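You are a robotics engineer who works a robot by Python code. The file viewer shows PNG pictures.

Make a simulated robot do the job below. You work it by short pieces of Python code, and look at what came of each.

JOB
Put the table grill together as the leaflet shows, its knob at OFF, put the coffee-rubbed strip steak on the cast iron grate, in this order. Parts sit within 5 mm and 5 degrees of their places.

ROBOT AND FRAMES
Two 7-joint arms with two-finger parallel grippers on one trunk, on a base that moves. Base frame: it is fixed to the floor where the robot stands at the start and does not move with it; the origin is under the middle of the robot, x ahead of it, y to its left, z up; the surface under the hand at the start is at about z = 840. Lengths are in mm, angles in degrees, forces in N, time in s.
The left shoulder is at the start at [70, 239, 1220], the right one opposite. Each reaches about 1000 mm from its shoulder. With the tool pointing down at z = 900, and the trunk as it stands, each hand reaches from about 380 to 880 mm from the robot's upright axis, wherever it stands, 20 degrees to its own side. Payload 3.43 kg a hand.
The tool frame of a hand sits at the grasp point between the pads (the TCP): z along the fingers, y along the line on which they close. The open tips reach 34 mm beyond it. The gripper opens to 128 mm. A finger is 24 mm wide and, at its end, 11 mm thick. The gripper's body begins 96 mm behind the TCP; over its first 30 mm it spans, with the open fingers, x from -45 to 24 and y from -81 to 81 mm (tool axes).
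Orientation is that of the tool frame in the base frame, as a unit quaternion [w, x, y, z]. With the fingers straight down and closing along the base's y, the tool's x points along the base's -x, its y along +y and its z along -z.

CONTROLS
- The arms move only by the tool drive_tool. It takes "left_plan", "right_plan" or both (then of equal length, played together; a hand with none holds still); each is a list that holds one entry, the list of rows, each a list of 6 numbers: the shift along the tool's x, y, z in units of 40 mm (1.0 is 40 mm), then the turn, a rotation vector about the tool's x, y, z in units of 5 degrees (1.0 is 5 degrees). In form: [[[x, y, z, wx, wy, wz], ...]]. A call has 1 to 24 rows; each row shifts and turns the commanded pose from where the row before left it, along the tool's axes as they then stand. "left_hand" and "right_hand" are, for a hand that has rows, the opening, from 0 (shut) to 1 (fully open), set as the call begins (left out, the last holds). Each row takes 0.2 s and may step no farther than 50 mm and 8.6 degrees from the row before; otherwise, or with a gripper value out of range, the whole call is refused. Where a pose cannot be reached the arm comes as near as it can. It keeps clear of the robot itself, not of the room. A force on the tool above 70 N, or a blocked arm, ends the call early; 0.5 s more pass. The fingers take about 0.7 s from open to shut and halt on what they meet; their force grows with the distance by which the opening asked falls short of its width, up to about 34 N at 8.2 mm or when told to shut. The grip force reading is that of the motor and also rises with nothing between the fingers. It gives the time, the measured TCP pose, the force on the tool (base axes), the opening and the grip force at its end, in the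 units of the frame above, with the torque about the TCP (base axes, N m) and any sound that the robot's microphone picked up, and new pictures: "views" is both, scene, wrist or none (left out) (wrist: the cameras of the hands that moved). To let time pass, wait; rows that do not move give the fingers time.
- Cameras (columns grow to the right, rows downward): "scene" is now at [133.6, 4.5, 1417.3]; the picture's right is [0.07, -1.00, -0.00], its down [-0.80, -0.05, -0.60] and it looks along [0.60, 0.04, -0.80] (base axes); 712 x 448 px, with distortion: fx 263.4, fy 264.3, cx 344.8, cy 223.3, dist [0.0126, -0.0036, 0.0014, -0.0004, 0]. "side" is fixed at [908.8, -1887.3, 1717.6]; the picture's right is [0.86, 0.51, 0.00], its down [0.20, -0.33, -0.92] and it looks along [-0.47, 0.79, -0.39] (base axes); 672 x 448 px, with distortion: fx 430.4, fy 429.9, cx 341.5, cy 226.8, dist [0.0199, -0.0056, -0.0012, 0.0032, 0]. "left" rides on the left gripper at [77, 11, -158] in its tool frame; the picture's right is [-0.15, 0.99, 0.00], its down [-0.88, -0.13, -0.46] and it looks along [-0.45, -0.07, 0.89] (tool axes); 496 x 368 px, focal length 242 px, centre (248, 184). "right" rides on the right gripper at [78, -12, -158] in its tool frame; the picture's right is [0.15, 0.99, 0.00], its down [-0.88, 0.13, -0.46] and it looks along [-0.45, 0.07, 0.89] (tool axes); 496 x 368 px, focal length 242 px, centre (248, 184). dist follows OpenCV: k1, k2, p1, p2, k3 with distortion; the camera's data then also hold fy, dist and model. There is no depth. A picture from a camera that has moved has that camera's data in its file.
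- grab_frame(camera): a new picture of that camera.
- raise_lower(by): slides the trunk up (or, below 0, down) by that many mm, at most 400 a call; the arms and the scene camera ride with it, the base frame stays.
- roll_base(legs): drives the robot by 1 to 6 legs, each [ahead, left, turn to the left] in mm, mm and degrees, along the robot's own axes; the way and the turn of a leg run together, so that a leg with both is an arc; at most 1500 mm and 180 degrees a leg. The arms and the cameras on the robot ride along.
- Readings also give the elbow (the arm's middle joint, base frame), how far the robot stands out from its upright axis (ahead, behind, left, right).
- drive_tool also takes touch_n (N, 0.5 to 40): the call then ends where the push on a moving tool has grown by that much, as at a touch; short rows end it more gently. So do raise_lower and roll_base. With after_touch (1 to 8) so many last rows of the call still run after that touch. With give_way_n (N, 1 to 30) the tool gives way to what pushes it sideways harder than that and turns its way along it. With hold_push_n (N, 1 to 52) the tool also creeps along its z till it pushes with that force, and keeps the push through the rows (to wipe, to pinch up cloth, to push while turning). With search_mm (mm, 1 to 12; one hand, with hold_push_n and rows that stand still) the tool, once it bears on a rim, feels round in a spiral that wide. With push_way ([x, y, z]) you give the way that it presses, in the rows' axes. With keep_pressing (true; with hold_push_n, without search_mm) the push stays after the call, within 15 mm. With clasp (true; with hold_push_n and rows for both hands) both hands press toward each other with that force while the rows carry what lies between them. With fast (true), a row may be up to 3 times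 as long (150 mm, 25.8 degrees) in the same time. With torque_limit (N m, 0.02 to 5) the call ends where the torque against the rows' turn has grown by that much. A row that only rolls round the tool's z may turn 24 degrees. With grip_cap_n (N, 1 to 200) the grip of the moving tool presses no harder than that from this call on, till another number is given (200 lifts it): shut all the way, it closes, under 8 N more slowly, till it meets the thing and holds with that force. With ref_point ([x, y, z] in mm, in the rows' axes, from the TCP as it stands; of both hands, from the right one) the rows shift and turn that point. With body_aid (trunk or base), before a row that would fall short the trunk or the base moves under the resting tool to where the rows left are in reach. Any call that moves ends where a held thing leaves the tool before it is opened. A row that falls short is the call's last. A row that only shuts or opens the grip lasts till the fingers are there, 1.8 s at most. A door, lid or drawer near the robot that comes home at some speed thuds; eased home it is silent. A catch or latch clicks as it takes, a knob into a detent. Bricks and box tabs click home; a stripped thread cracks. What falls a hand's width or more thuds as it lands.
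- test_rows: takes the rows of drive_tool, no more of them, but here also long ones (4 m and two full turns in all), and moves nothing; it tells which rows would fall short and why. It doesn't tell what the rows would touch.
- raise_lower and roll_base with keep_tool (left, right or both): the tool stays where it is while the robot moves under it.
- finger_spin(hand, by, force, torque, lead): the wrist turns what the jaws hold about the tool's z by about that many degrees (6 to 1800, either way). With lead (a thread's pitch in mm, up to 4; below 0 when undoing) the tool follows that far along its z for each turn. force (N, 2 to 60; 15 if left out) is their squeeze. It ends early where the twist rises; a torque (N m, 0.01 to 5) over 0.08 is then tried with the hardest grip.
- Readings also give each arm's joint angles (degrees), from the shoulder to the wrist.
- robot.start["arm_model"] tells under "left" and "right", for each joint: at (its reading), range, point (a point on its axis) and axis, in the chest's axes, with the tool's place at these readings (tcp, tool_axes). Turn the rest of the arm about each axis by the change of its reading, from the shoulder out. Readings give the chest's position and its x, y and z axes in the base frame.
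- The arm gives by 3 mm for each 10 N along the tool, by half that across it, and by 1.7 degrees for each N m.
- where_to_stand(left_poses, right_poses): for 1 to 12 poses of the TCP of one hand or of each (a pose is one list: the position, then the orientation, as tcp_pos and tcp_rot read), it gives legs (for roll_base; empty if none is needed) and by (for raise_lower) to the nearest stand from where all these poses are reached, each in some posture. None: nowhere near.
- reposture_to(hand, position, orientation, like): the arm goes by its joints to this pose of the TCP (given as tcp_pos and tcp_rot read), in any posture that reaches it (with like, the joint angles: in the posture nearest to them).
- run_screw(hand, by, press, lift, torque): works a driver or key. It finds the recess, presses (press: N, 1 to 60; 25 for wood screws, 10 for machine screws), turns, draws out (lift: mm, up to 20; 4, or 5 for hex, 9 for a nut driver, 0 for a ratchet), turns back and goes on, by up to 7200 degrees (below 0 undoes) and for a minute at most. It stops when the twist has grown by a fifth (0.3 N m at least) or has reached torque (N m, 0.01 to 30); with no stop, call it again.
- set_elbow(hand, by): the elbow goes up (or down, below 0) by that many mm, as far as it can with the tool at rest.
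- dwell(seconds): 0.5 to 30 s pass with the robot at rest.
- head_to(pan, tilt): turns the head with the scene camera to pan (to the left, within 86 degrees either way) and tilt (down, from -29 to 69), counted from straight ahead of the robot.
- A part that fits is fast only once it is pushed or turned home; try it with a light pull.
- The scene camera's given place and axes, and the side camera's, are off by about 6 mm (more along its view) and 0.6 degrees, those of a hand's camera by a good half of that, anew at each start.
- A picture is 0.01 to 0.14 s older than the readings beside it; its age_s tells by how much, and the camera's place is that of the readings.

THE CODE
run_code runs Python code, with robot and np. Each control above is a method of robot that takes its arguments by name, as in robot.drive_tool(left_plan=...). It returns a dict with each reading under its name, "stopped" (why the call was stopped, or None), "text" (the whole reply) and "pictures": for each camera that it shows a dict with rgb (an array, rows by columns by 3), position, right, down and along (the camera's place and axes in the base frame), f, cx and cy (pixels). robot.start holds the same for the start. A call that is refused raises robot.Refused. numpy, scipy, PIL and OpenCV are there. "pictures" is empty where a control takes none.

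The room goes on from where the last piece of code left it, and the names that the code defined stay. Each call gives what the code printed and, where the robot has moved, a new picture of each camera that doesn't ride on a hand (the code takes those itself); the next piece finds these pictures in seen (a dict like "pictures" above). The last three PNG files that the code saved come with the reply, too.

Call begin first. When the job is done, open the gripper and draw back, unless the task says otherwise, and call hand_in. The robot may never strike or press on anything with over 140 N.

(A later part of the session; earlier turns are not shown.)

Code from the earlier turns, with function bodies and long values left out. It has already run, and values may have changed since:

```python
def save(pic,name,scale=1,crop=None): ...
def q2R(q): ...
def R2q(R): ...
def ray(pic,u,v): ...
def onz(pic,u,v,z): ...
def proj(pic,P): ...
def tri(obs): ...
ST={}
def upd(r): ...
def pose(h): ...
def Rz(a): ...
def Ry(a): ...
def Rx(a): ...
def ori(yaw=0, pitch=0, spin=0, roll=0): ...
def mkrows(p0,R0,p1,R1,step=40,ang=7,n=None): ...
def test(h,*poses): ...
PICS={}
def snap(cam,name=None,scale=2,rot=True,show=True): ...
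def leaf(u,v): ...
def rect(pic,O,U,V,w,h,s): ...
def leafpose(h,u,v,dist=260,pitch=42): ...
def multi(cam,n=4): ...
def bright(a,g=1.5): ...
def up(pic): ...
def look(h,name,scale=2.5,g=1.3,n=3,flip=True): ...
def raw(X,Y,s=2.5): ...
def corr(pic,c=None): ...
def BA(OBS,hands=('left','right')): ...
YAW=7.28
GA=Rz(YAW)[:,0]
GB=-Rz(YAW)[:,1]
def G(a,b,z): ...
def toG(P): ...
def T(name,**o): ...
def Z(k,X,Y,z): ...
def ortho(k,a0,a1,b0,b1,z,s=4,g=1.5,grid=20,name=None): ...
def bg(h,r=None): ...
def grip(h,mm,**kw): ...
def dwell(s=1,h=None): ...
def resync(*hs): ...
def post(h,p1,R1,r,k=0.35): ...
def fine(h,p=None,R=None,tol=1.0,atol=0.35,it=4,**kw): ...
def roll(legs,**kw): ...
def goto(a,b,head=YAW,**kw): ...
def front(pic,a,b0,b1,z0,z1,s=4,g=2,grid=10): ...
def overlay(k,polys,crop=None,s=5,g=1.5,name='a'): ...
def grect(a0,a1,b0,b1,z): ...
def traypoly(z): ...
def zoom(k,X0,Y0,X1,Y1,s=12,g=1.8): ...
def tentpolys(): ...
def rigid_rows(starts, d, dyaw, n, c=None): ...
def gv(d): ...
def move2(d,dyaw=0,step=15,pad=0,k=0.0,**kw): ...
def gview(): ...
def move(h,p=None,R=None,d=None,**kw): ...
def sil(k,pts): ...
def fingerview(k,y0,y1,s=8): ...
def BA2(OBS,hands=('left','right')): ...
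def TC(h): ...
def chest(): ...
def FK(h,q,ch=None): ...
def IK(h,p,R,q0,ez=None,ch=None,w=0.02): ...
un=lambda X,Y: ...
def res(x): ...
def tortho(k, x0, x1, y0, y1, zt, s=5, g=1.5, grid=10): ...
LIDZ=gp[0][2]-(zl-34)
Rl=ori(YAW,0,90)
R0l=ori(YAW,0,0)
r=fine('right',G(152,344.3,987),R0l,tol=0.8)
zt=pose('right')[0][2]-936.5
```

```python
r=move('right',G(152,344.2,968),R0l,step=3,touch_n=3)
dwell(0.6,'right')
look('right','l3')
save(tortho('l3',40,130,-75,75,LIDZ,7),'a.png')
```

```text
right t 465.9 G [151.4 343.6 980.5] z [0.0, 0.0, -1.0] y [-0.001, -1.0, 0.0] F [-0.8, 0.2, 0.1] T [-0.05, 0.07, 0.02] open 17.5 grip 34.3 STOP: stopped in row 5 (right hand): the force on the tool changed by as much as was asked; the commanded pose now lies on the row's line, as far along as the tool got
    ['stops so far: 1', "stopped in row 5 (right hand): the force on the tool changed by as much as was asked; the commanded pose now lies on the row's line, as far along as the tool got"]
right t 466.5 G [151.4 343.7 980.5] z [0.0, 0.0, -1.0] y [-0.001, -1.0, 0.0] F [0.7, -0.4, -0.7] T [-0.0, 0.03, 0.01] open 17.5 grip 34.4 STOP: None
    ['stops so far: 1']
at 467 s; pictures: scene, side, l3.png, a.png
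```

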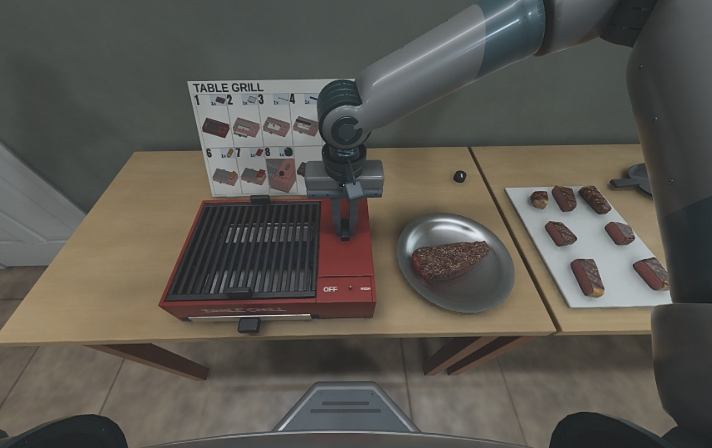

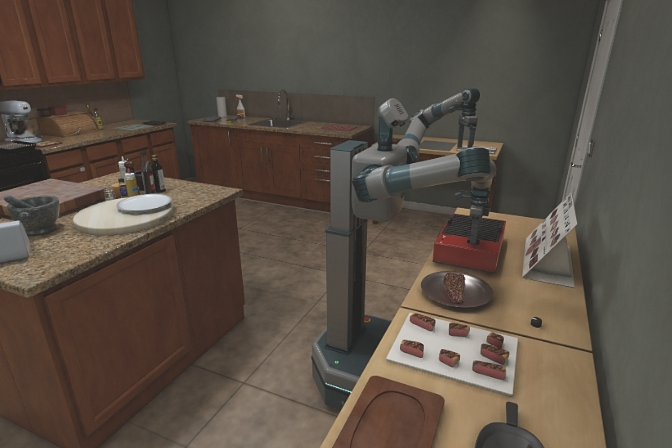

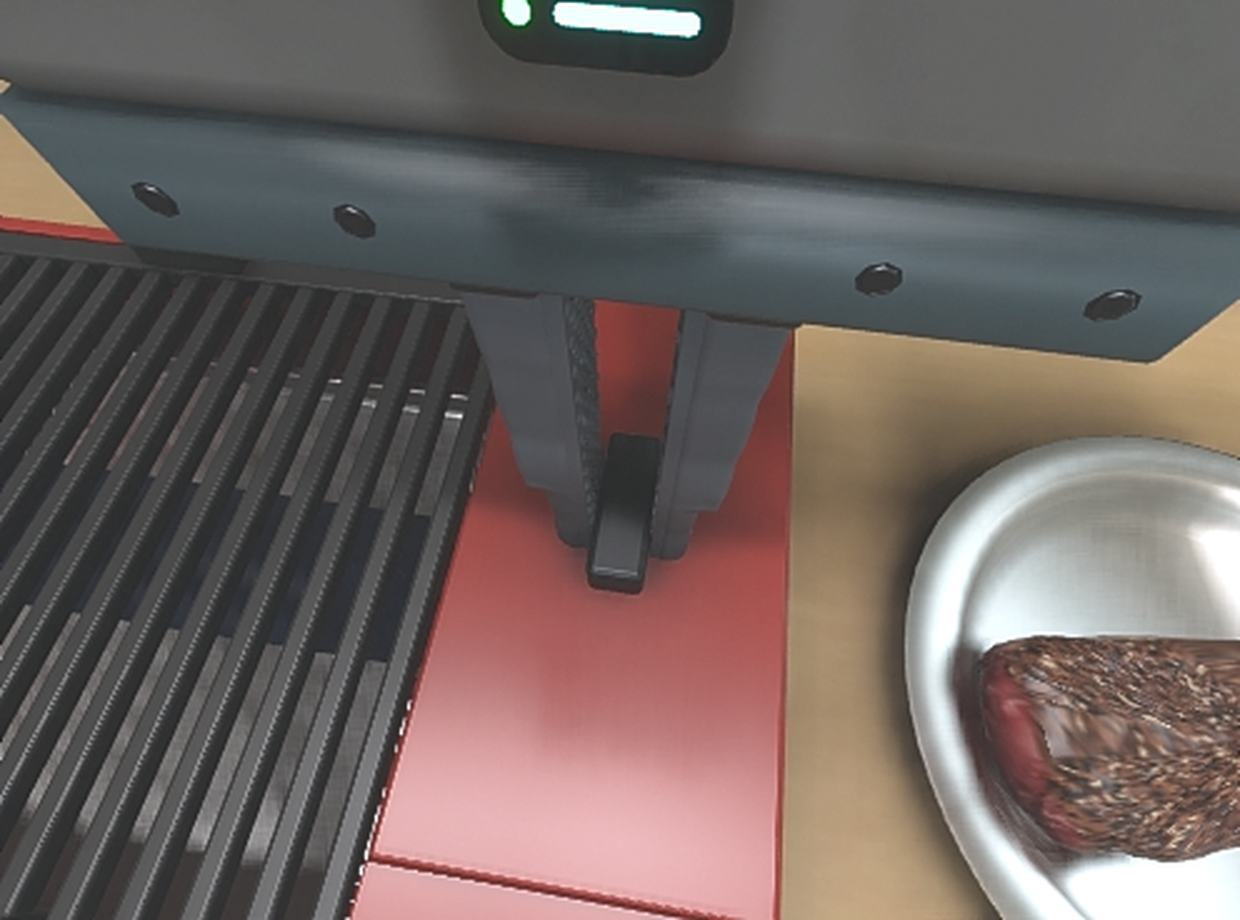

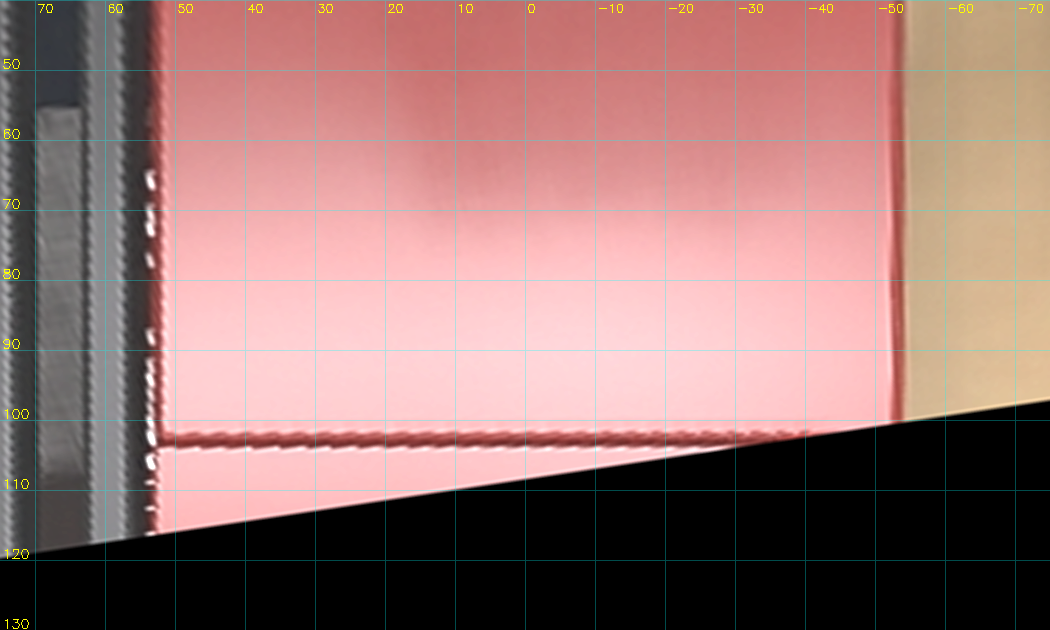

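```python
def FT(h,n=6):
    Fs=[];Ts=[]
    for i in range(n):
        r=upd(robot.dwell(seconds=0.5)); Fs.append(r.get(h+'_mean force',r[h+'_wrist_force'])); Ts.append(r[h+'_wrist_torque'])
    F=np.mean(Fs,0);Tq=np.mean(Ts,0); f=lambda v:np.array([v@GA,v@GB,v[2]])
    print('G',toG(pose(h)[0]),'F',np.round(f(F),2),'T',np.round(f(Tq),3)); return f(F),f(Tq)
F0,T0=FT('right',3)
r=move('right',d=[0,0,-2],step=1,touch_n=6)
F1,T1=FT('right',3)
```

```text
G [151.4 343.7 980.5] F [ 0.1  0.1 -0.8] T [-0.1 -0.   0. ]
right t 468.7 G [151.4 343.7 980.4] z [0.002, -0.002, -1.0] y [-0.001, -1.0, 0.002] F [1.8, -0.2, 3.8] T [-0.08, -0.1, -0.02] open 17.5 grip 33.6 STOP: None
    ['stops so far: 1']
G [151.5 343.8 980.4] F [-0.1  0.5  4.4] T [-0.  -0.1  0.1]
at 470 s; pictures: scene, side
```

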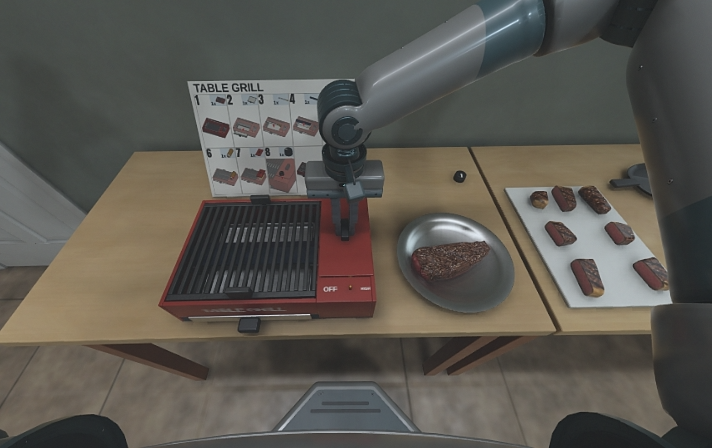

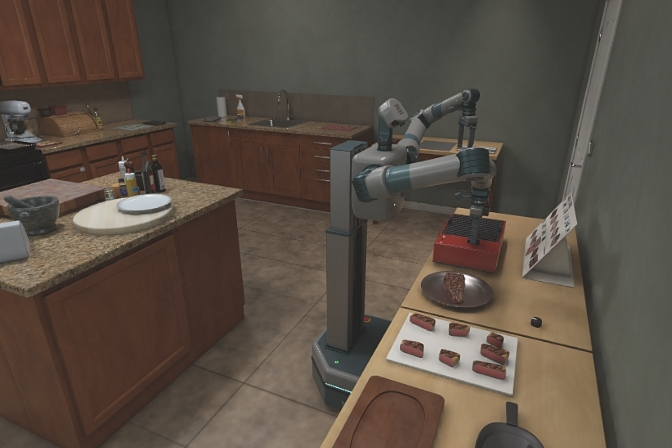

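```python
print([float(round(x,3)) for x in T0],[float(round(x,3)) for x in T1])
r=move('right',d=[0,0,1.5],step=1)
print(list(PICS.keys()))
import os,glob
print(os.getcwd()); print(sorted(glob.glob('*.png'),key=os.path.getmtime))
```

```text
[-0.062, -0.018, 0.027] [-0.016, -0.062, 0.073]
right t 470.7 G [151.5 343.8 980.4] z [0.002, -0.002, -1.0] y [-0.001, -1.0, 0.002] F [-0.0, 0.8, 2.9] T [-0.08, -0.36, 0.13] open 17.5 grip 34.6 STOP: None
    ['stops so far: 1']
['lf1', 'lf2', 'lf3', 'lf4', 'b1', 'b2', 't1', 't2', 'g1', 'g2', 'b3', 'b4', 'b5', 'r1', 'r2', 'r3', 'r4', 'r5', 'r6', 't3', 't4', 't5', 't6', 't7', 'f1', 'f2', 'f3', 'u1', 'u2', 'u3', 'u4', 'u5', 'u6', 'u7', 's1', 's2', 's3', 's4', 's5', 's6', 's7', 's8', 's9', 's10', 's11', 'g3', 'g4', 'g5', 'g6', 'g7', 'g8', 'g9', 'c1', 'c2', 'c3', 'c4', 'c5', 'c6', 'c7', 'c8', 'c9', 'c10', 'c11', 'c12', 'l1', 'l2', 'l3', 'l4']
/workdir/runs/start0
['l.png', 'r.png', 'd.png', 's.png', 'b1.png', 'b2.png', 't1.png', 't2.png', 'g1.png', 'g2.png', 'b3.png', 'b4.png', 'b5.png', 'r1.png', 'r2.png', 'r3.png', 'r4.png', 'r5.png', 'r6.png', 'c.png', 't3.png', 't4.png', 't5.png', 't6.png', 't7.png', 'f3.png', 'f2.png', 'f1.png', 'u1.png', 'u2.png', 'u3.png', 'u4.png', 'u5.png', 'u6.png', 'u7.png', 's1.png', 's2.png', 's3.png', 's5.png', 's4.png', 's6.png', 's7.png', 's9.png', 's8.png', 's10.png', 's11.png', 'g3.png', 'g4.png', 'g5.png', 'g6.png', 'g7.png', 'g8.png', 'g9.png', 'c1.png', 'c2.png', 'c3.png', 'c4.png', 'c5.png', 'c6.png', 'c7.png', 'c8.png', 'c9.png', 'c10.png', 'c11.png', 'c12.png', 'l4.png', 'l1.png', 'l2.png', 'b.png', 'l3.png', 'a.png']
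at 471 s; pictures: scene, side
```

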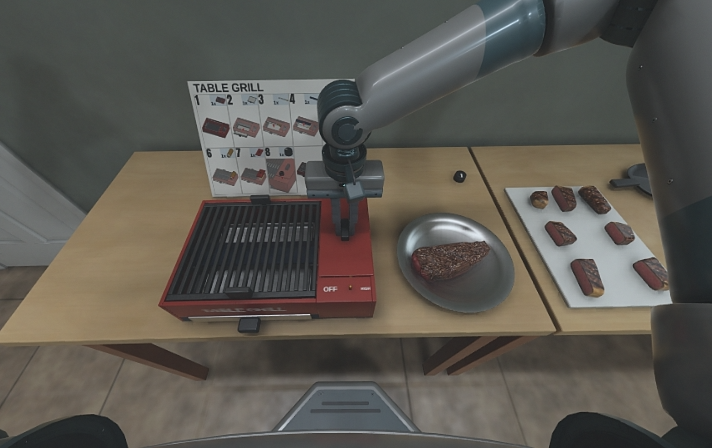

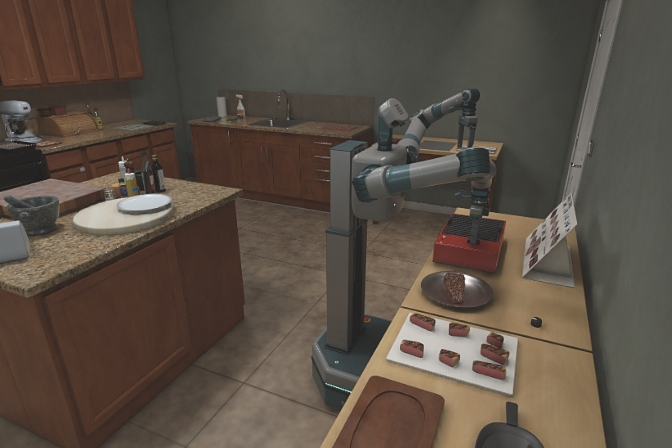

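```python
for k,n in (('lf3','a'),('lf4','b')):
    p=PICS[k]; save(bright(up(p),1.2),n+'.png',2.8)
save(bright(up(PICS['c10']),1.4),'c.png',2.5)
```

```text
at 471 s; pictures: a.png, b.png, c.png
```

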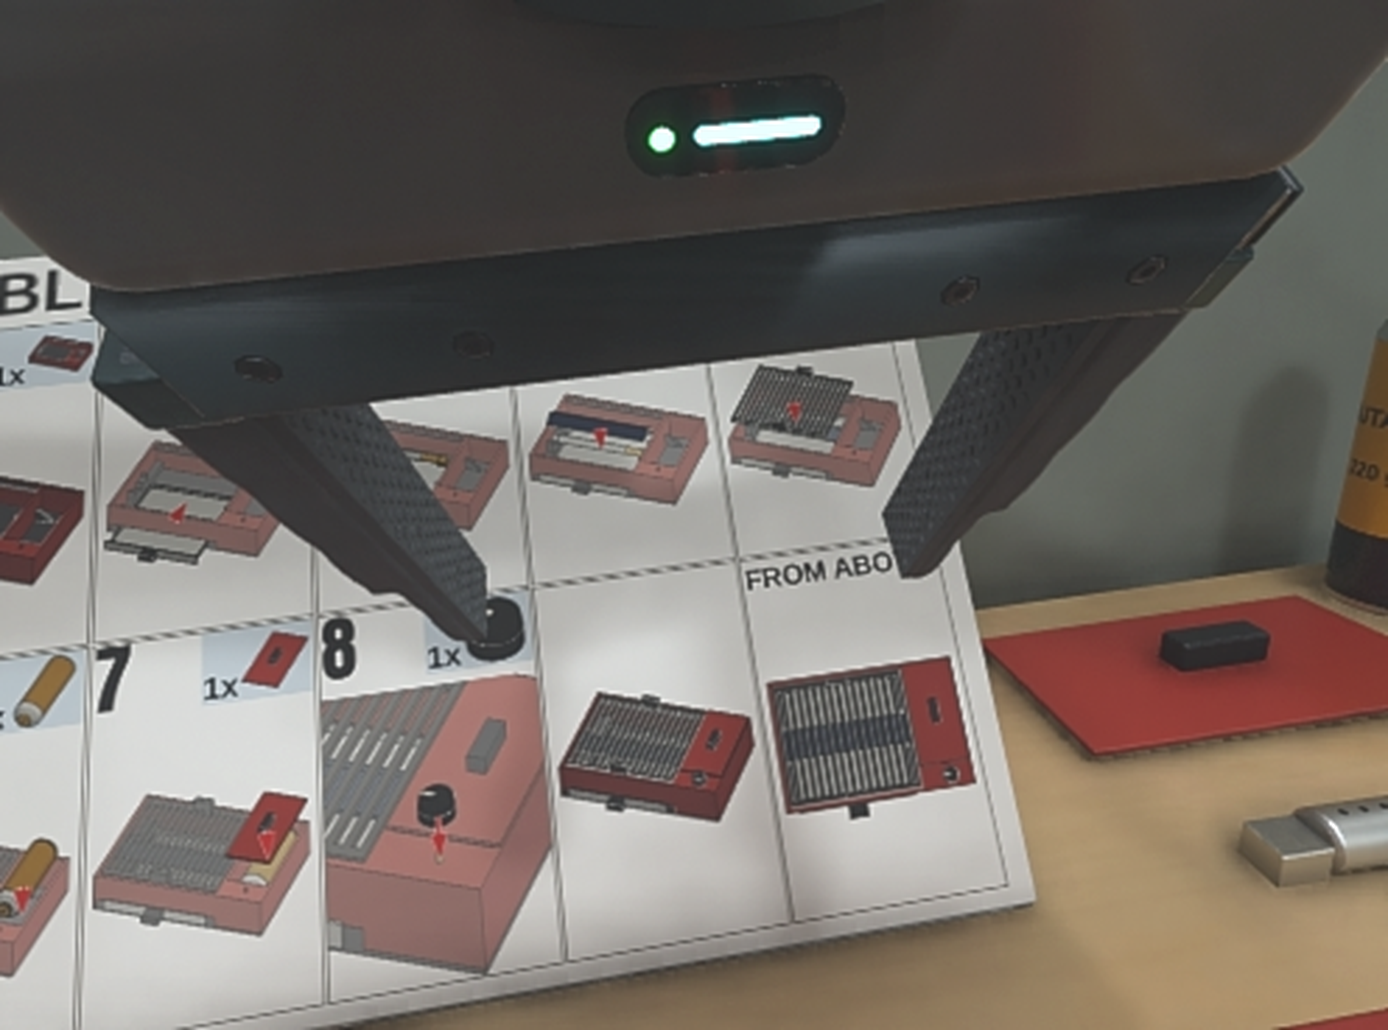

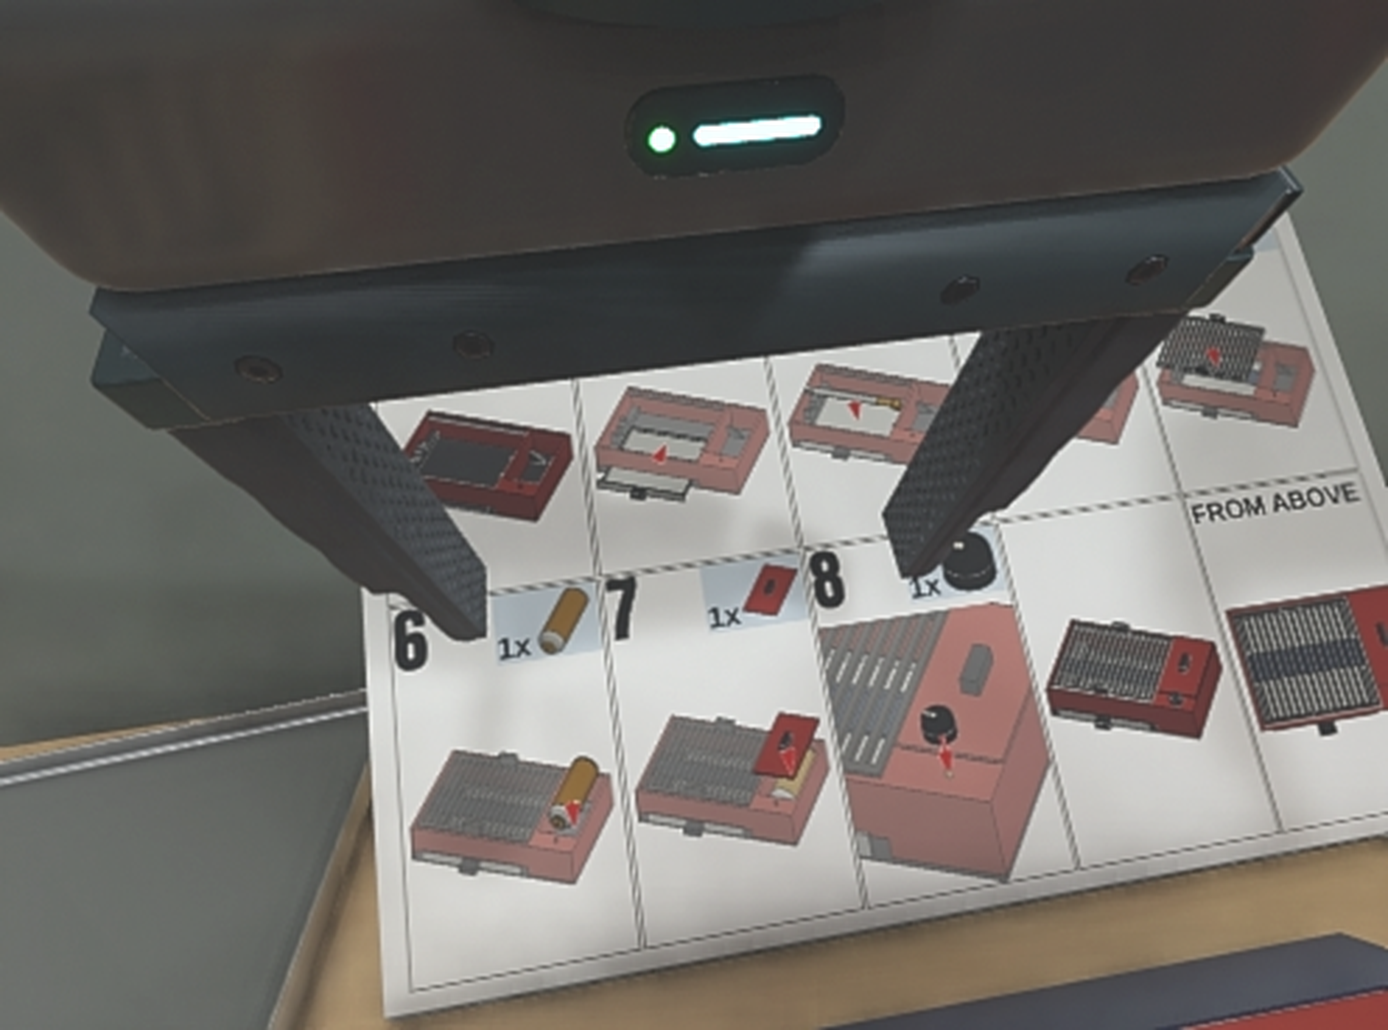

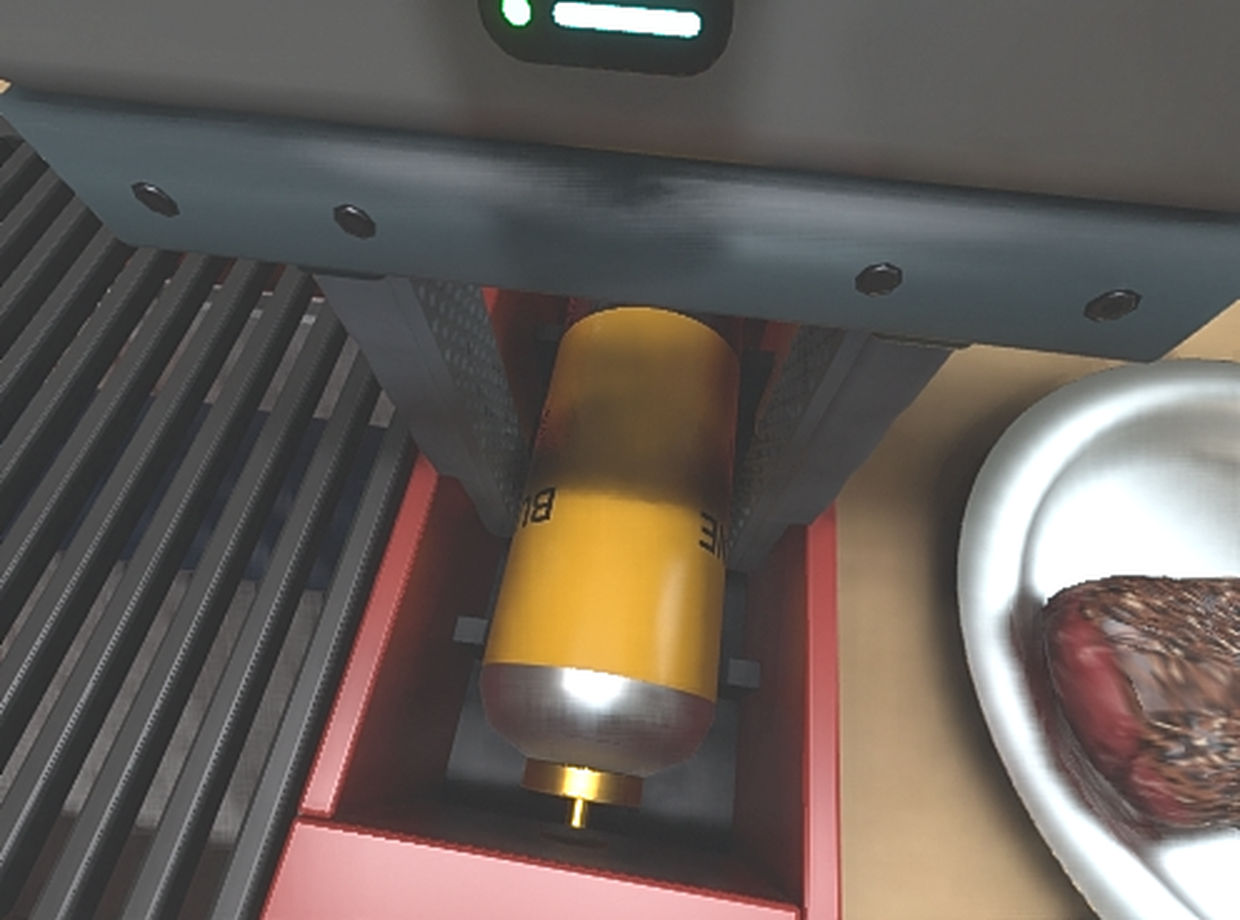

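```python
r=move('right',G(151.6,343.8,981.6),R0l,step=1,pad=1)
FT('right',1)
r=move('right',d=[0,5,0],step=1,touch_n=2.5)
FT('right',1)
r=move('right',G(151.6,343.8,981.6),R0l,step=2)
r=move('right',d=[0,-5,0],step=1,touch_n=2.5)
FT('right',1)
r=move('right',G(151.6,343.8,981.6),R0l,step=2)
```

```text
right t 471.4 G [151.7 343.8 980.4] z [0.002, -0.002, -1.0] y [-0.001, -1.0, 0.002] F [-0.7, 0.2, 0.3] T [-0.17, 0.18, -0.06] open 17.5 grip 33.9 STOP: None
    ['stops so far: 1']
G [151.7 343.8 980.4] F [-0.1 -0.5 -0.8] T [-0.  0.  0.]
right t 472.8 G [152.3 343.6 980.3] z [-0.004, -0.002, -1.0] y [-0.001, -1.0, 0.002] F [0.2, 0.5, -0.7] T [0.04, 0.16, 0.04] open 17.5 grip 33.7 STOP: stopped in row 2 (right hand): the force on the tool changed by as much as was asked; the commanded pose now lies on the row's line, as far along as the tool got
    ['stops so far: 1', "stopped in row 2 (right hand): the force on the tool changed by as much as was asked; the commanded pose now lies on the row's line, as far along as the tool got"]
G [152.3 343.5 980.3] F [-0.2 -0.3  0.2] T [0.  0.1 0. ]
right t 474.2 G [150.2 343.9 982. ] z [0.0, -0.002, -1.0] y [0.001, -1.0, 0.002] F [1.2, -0.2, -2.6] T [0.02, -0.02, -0.02] open 17.5 grip 34.2 STOP: None
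    ['stops so far: 1']
right t 476.0 G [150.7 342.1 981.3] z [0.004, 0.002, -1.0] y [0.003, -1.0, -0.002] F [-0.1, 1.3, -1.2] T [-0.03, 0.03, -0.07] open 17.5 grip 33.9 STOP: stopped in row 6 (right hand): the force on the tool changed by as much as was asked; the commanded pose now lies on the row's line, as far along as the tool got
    ['stops so far: 1', "stopped in row 6 (right hand): the force on the tool changed by as much as was asked; the commanded pose now lies on the row's line, as far along as the tool got"]
G [150.7 342.1 981.3] F [ 0.1  1.  -1.5] T [-0.  0. -0.]
right t 477.1 G [150.7 343.  981.4] z [0.004, -0.002, -1.0] y [0.001, -1.0, 0.002] F [0.1, 0.0, -1.6] T [-0.0, 0.01, -0.01] open 17.5 grip 34.3 STOP: None
    ['stops so far: 1']
at 477 s; pictures: scene, side
```

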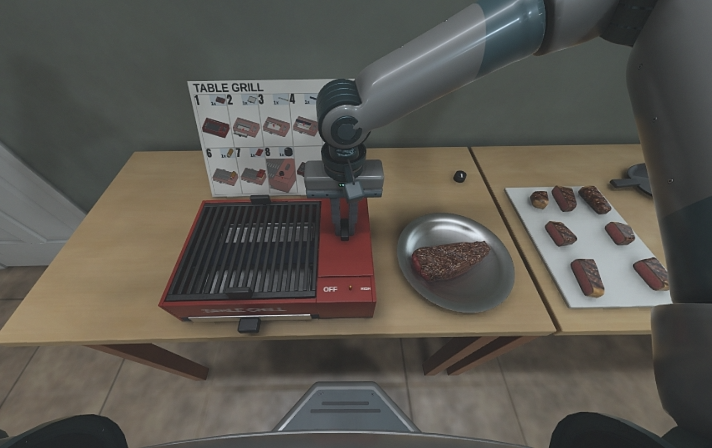

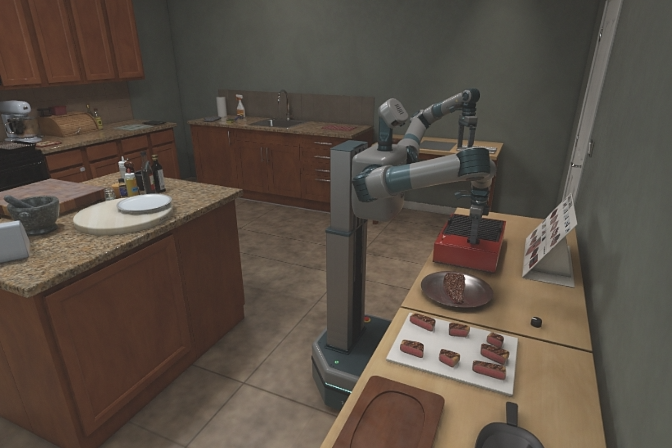

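```python
c=G(151.6,343.8,982.4)
for d in ([0,6,0],[7,0,0],[-7,0,0]):
    r=move('right',c,R0l,step=2,pad=1,quiet=True)
    r=move('right',d=d,step=1,touch_n=2.5,quiet=True)
    print(d,r['stopped'] and r['stopped'][:30]); F,Tq=FT('right',1); print([float(round(x,3)) for x in Tq])
r=move('right',c,R0l,step=2,pad=1)
```

```text
right t 479.3 G [152.2 344.9 982.6] z [-0.01, 0.001, -1.0] y [0.003, -1.0, -0.001] F [-0.1, -0.3, -0.3] T [0.04, -0.02, -0.1] open 17.5 grip 34.3 STOP: stopped in row 5 (right hand): the force on the tool changed by as much as was asked; the commanded pose now lies on the row's line, as far along as the tool got
    ['stops so far: 1', "stopped in row 5 (right hand): the force on the tool changed by as much as was asked; the commanded pose now lies on the row's line, as far along as the tool got"]
[0, 6, 0] stopped in row 5 (right hand):
G [152.2 344.8 982.6] F [-0.  -1.  -1.6] T [ 0.  -0.  -0.1]
[0.004, -0.03, -0.09]
right t 482.2 G [156.  343.4 980.7] z [0.006, 0.0, -1.0] y [-0.003, -1.0, -0.0] F [-0.1, -1.5, -1.3] T [-0.03, -0.06, -0.07] open 17.5 grip 33.6 STOP: stopped in row 7 (right hand): the force on the tool changed by as much as was asked; the commanded pose now lies on the row's line, as far along as the tool got
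    ['stops so far: 1', "stopped in row 7 (right hand): the force on the tool changed by as much as was asked; the commanded pose now lies on the row's line, as far along as the tool got"]
[7, 0, 0] stopped in row 7 (right hand):
G [155.  344.1 982.4] F [-0.5 -0.  -1.8] T [ 0.  -0.1 -0.1]
[0.029, -0.067, -0.08]
[-7, 0, 0] None
G [144.6 344.  982.8] F [ 0.6 -0.1 -0.3] T [-0.1 -0.1  0. ]
[-0.053, -0.057, 0.02]
right t 487.2 G [150.8 344.6 982.5] z [0.002, -0.002, -1.0] y [0.003, -1.0, 0.002] F [0.3, 0.1, -0.7] T [-0.01, -0.01, 0.0] open 17.5 grip 33.5 STOP: None
    ['stops so far: 1']
at 487 s; pictures: scene, side
```

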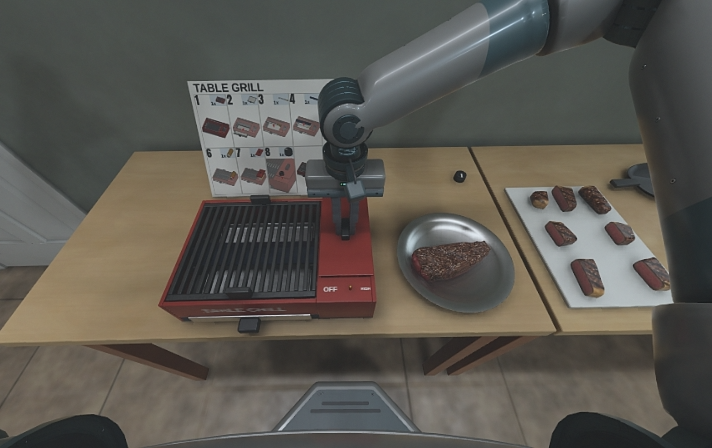

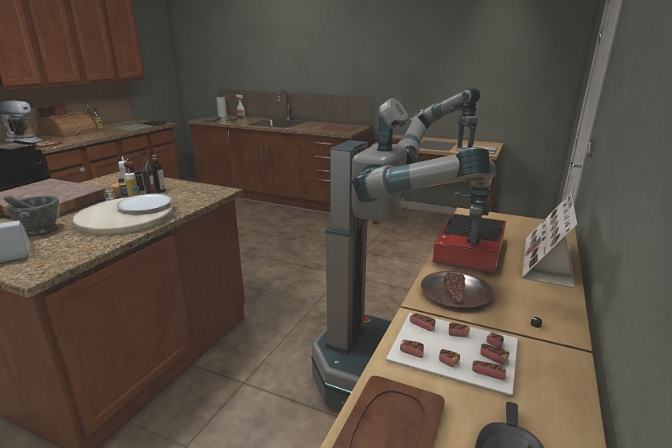

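```python
c=G(152,343.3,982.4)
for d in ([12,0,0],[-14,0,0]):
    r=move('right',c,R0l,step=2,pad=1,quiet=True)
    r=move('right',d=d,step=1,touch_n=3,quiet=True)
    print(d,r['stopped'] and r['stopped'][:30]); F,Tq=FT('right',2); print([float(round(x,3)) for x in Tq])
r=move('right',c,R0l,step=2,pad=1)
```

```text
right t 489.8 G [155.4 343.8 983.6] z [0.0, -0.002, -1.0] y [0.003, -1.0, 0.002] F [-1.1, -0.6, -0.6] T [-0.03, -0.03, -0.02] open 17.5 grip 34.1 STOP: stopped in row 8 (right hand): the force on the tool changed by as much as was asked; the commanded pose now lies on the row's line, as far along as the tool got
    ['stops so far: 1', "stopped in row 8 (right hand): the force on the tool changed by as much as was asked; the commanded pose now lies on the row's line, as far along as the tool got"]
[12, 0, 0] stopped in row 8 (right hand):
G [155.4 343.8 983.5] F [-1.  -0.  -1.4] T [ 0. -0. -0.]
[0.006, -0.004, -0.03]
right t 495.3 G [142.2 343.  982. ] z [0.002, -0.002, -1.0] y [-0.001, -1.0, 0.002] F [-0.3, -0.6, -1.4] T [-0.0, 0.02, -0.02] open 17.5 grip 33.6 STOP: stopped in row 15 (right hand): the force on the tool changed by as much as was asked; the commanded pose now lies on the row's line, as far along as the tool got
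    ['stops so far: 1', "stopped in row 15 (right hand): the force on the tool changed by as much as was asked; the commanded pose now lies on the row's line, as far along as the tool got"]
[-14, 0, 0] stopped in row 15 (right hand)
G [142.3 343.  982. ] F [-0.   0.3 -1.4] T [0. 0. 0.]
[0.02, 0.003, 0.01]
right t 497.7 G [151.7 345.  983.2] z [0.002, -0.002, -1.0] y [-0.001, -1.0, 0.002] F [0.8, -0.4, -1.2] T [0.02, 0.0, -0.01] open 17.5 grip 33.9 STOP: None
    ['stops so far: 1']
at 498 s; pictures: scene, side
```

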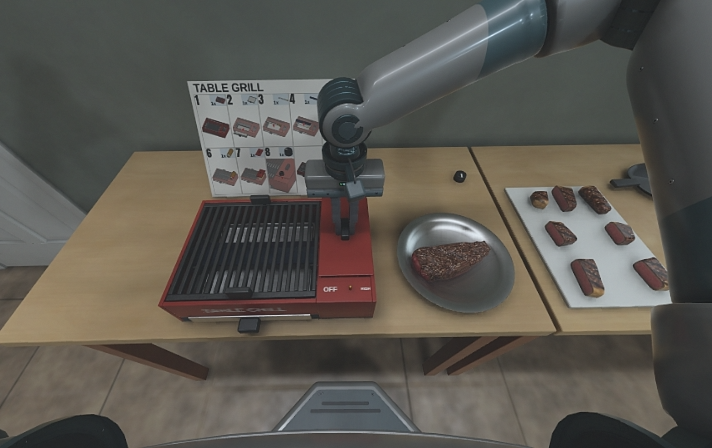

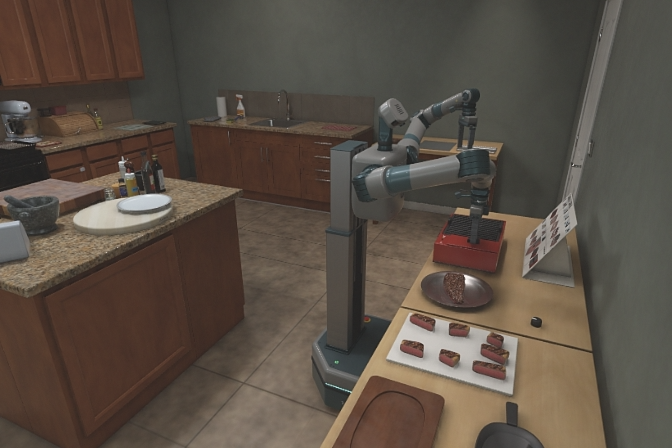

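```python
r=fine('right',G(152.5,343.5,982.4),R0l,tol=0.7)
r=move('right',d=[0,0,-5],step=1,touch_n=2.5)
FT('right',1)
look('right','l5')
save(tortho('l5',40,130,-75,75,LIDZ,7),'a.png')
```

```text
right t 499.7 G [152.7 342.7 981.7] z [-0.004, 0.002, -1.0] y [0.001, -1.0, -0.002] F [-0.1, -0.9, -2.1] T [0.03, -0.01, -0.02] open 17.5 grip 33.6 STOP: None
    ['stops so far: 1']
right t 501.2 G [153.2 342.8 980.1] z [0.002, 0.0, -1.0] y [0.003, -1.0, -0.0] F [-0.3, -0.0, -0.3] T [0.03, -0.09, 0.02] open 17.5 grip 34.5 STOP: stopped in row 5 (right hand): the force on the tool changed by as much as was asked; the commanded pose now lies on the row's line, as far along as the tool got
    ['stops so far: 1', "stopped in row 5 (right hand): the force on the tool changed by as much as was asked; the commanded pose now lies on the row's line, as far along as the tool got"]
G [153.1 342.7 980.1] F [-0.2  0.  -0.5] T [-0.1  0.1  0. ]
at 502 s; pictures: scene, side, l5.png, a.png
```

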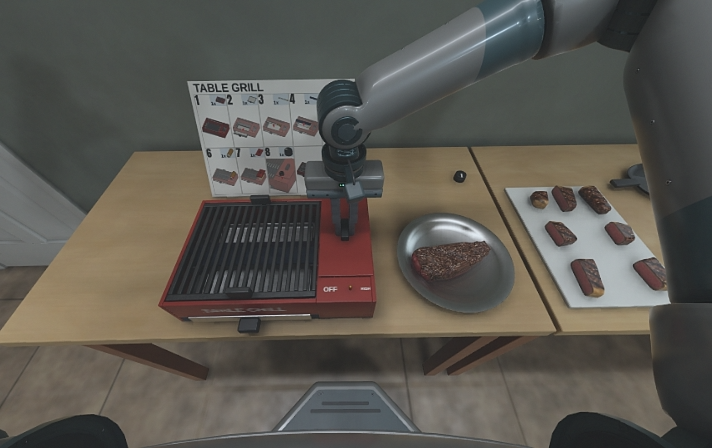

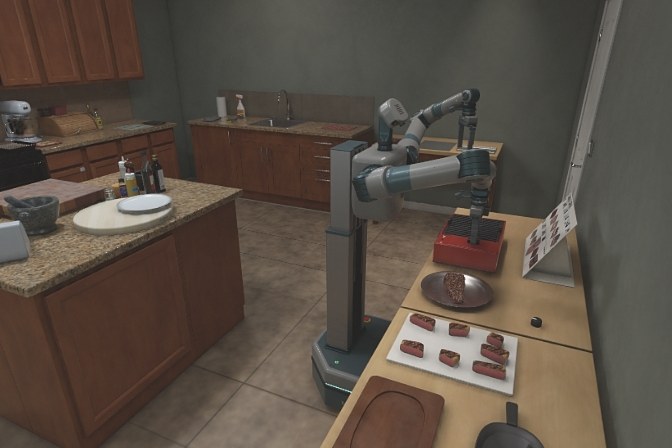

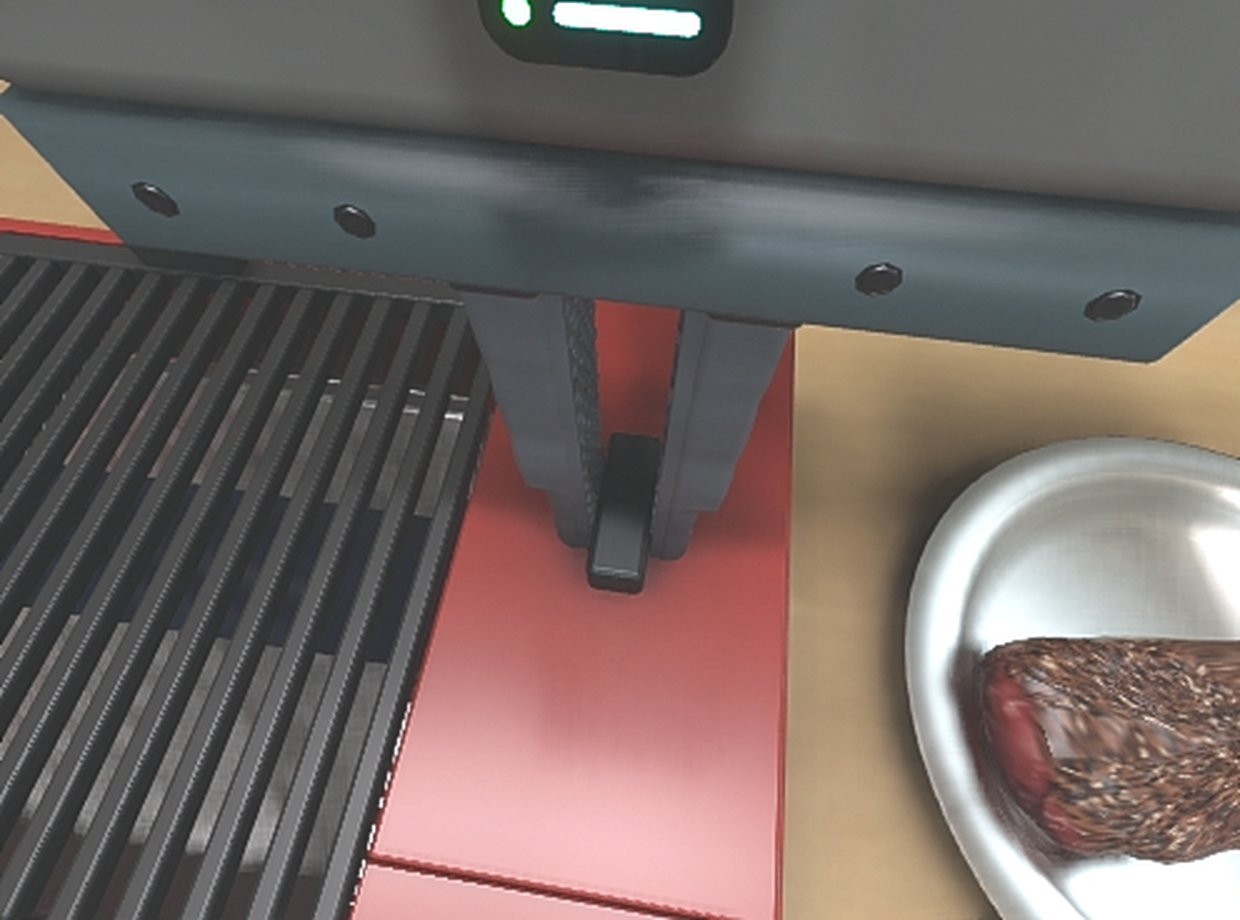

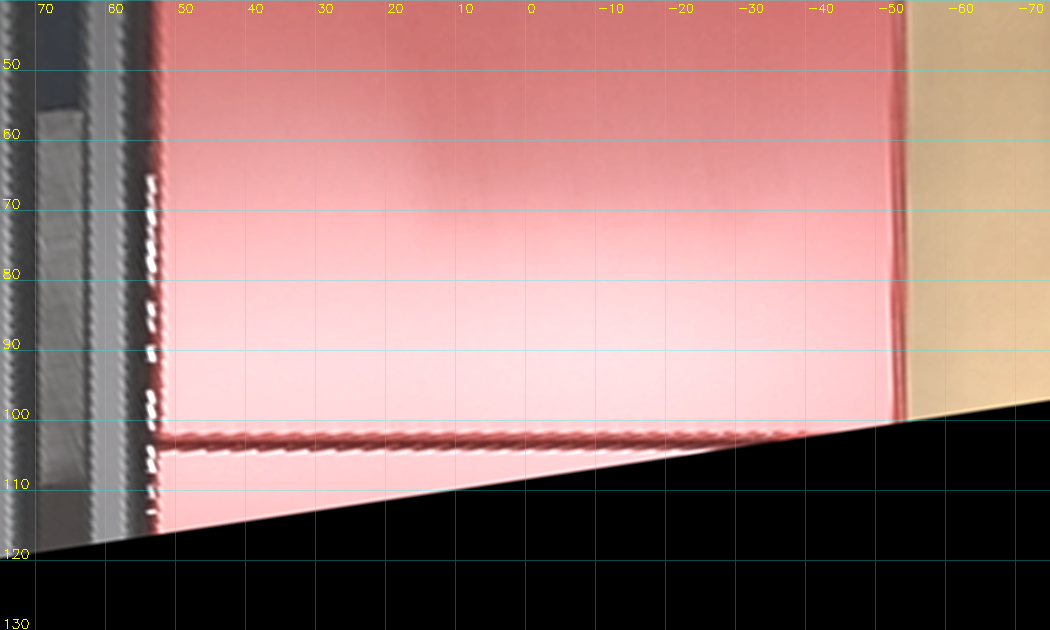

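```python
grip('right',45)
r=move('right',d=[0,0,50],step=15)
r=move('right',G(95,344,1040),R0l,hand=1.0)
look('right','l6')
ortho('l6',-20,280,260,420,940,s=3.5,name='a')
```

```text
right t 502.4 G [153.1 342.7 980.3] z [0.0, 0.0, -1.0] y [0.001, -1.0, 0.0] F [-0.3, 0.1, -0.2] T [0.01, 0.01, -0.04] open 45.4 grip 0.0 STOP: None
    ['stops so far: 1']
right t 503.7 G [ 152.4  343.6 1030. ] z [0.002, 0.0, -1.0] y [0.001, -1.0, -0.0] F [0.3, 0.1, 0.1] T [-0.0, 0.01, 0.02] open 45.4 grip 0.0 STOP: None
    ['stops so far: 1']
right t 505.0 G [  95.4  344.8 1040.7] z [0.002, 0.002, -1.0] y [0.003, -1.0, -0.002] F [1.3, 0.6, -0.1] T [-0.01, 0.01, -0.01] open 128.3 grip 0.0 STOP: None
    ['stops so far: 1']
at 505 s; pictures: scene, side, l6.png, a.png
```

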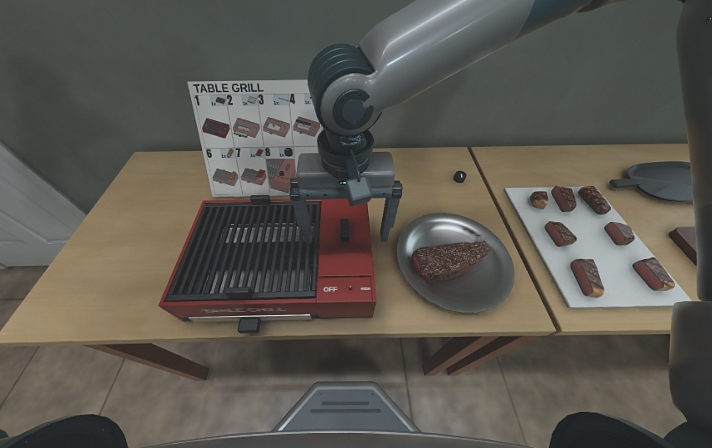

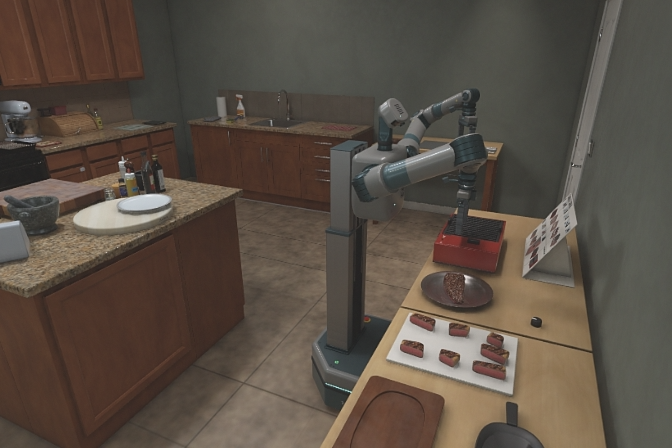

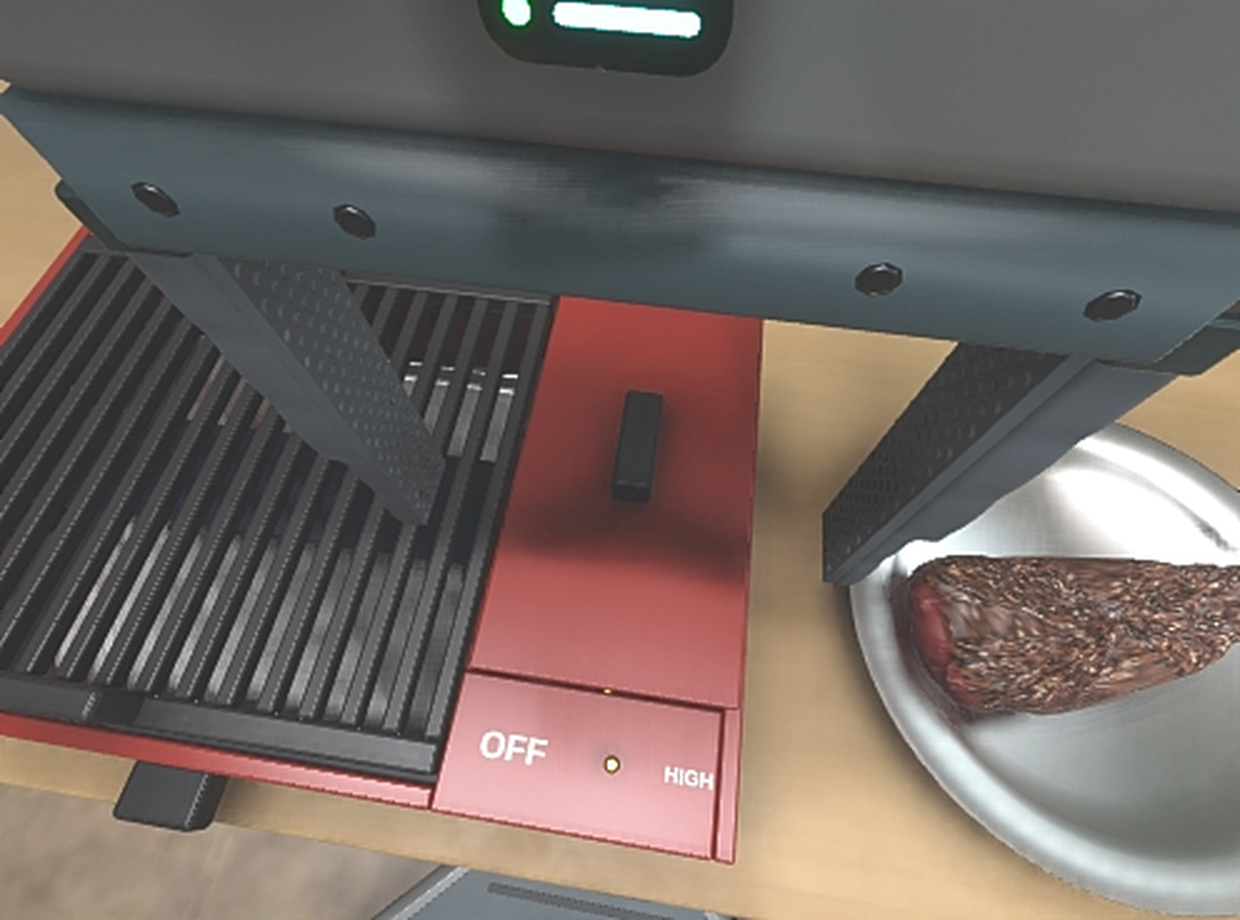

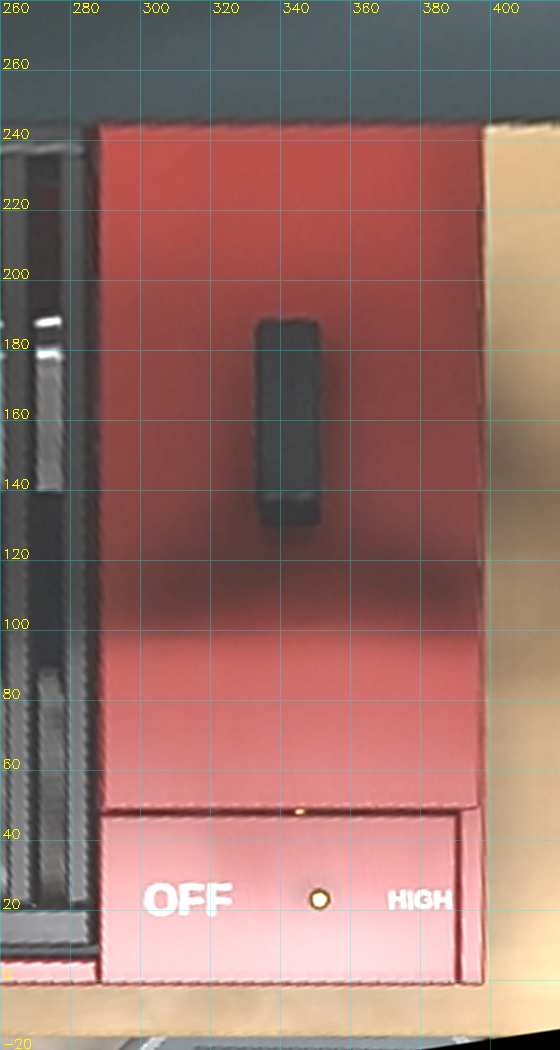

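```python
r=fine('right',G(30,351.6,1000),R0l)
look('right','k1',n=5)
zt=pose('right')[0][2]-950
save(tortho('k1',-20,35,-30,30,zt,14,g=1.0,grid=5),'a.png')
print(ST['right_joint angles'])
Rs=ori(YAW,0,90,roll=50)
test('right',(G(60,420,1040),ori(YAW,0,45)),(G(80,480,1020),ori(YAW,0,90)),(G(80,470,985),Rs))
```

```text
right t 507.4 G [  29.6  352.3 1000.1] z [-0.002, -0.0, -1.0] y [0.001, -1.0, 0.0] F [0.3, -0.5, -0.8] T [0.02, 0.03, 0.01] open 128.3 grip 0.1 STOP: None
    ['stops so far: 1']
[117.0, 11.2, -111.2, 136.2, 98.9, -60.6, 116.8]
every row is in reach
at 507 s; pictures: scene, side, k1.png, a.png
```

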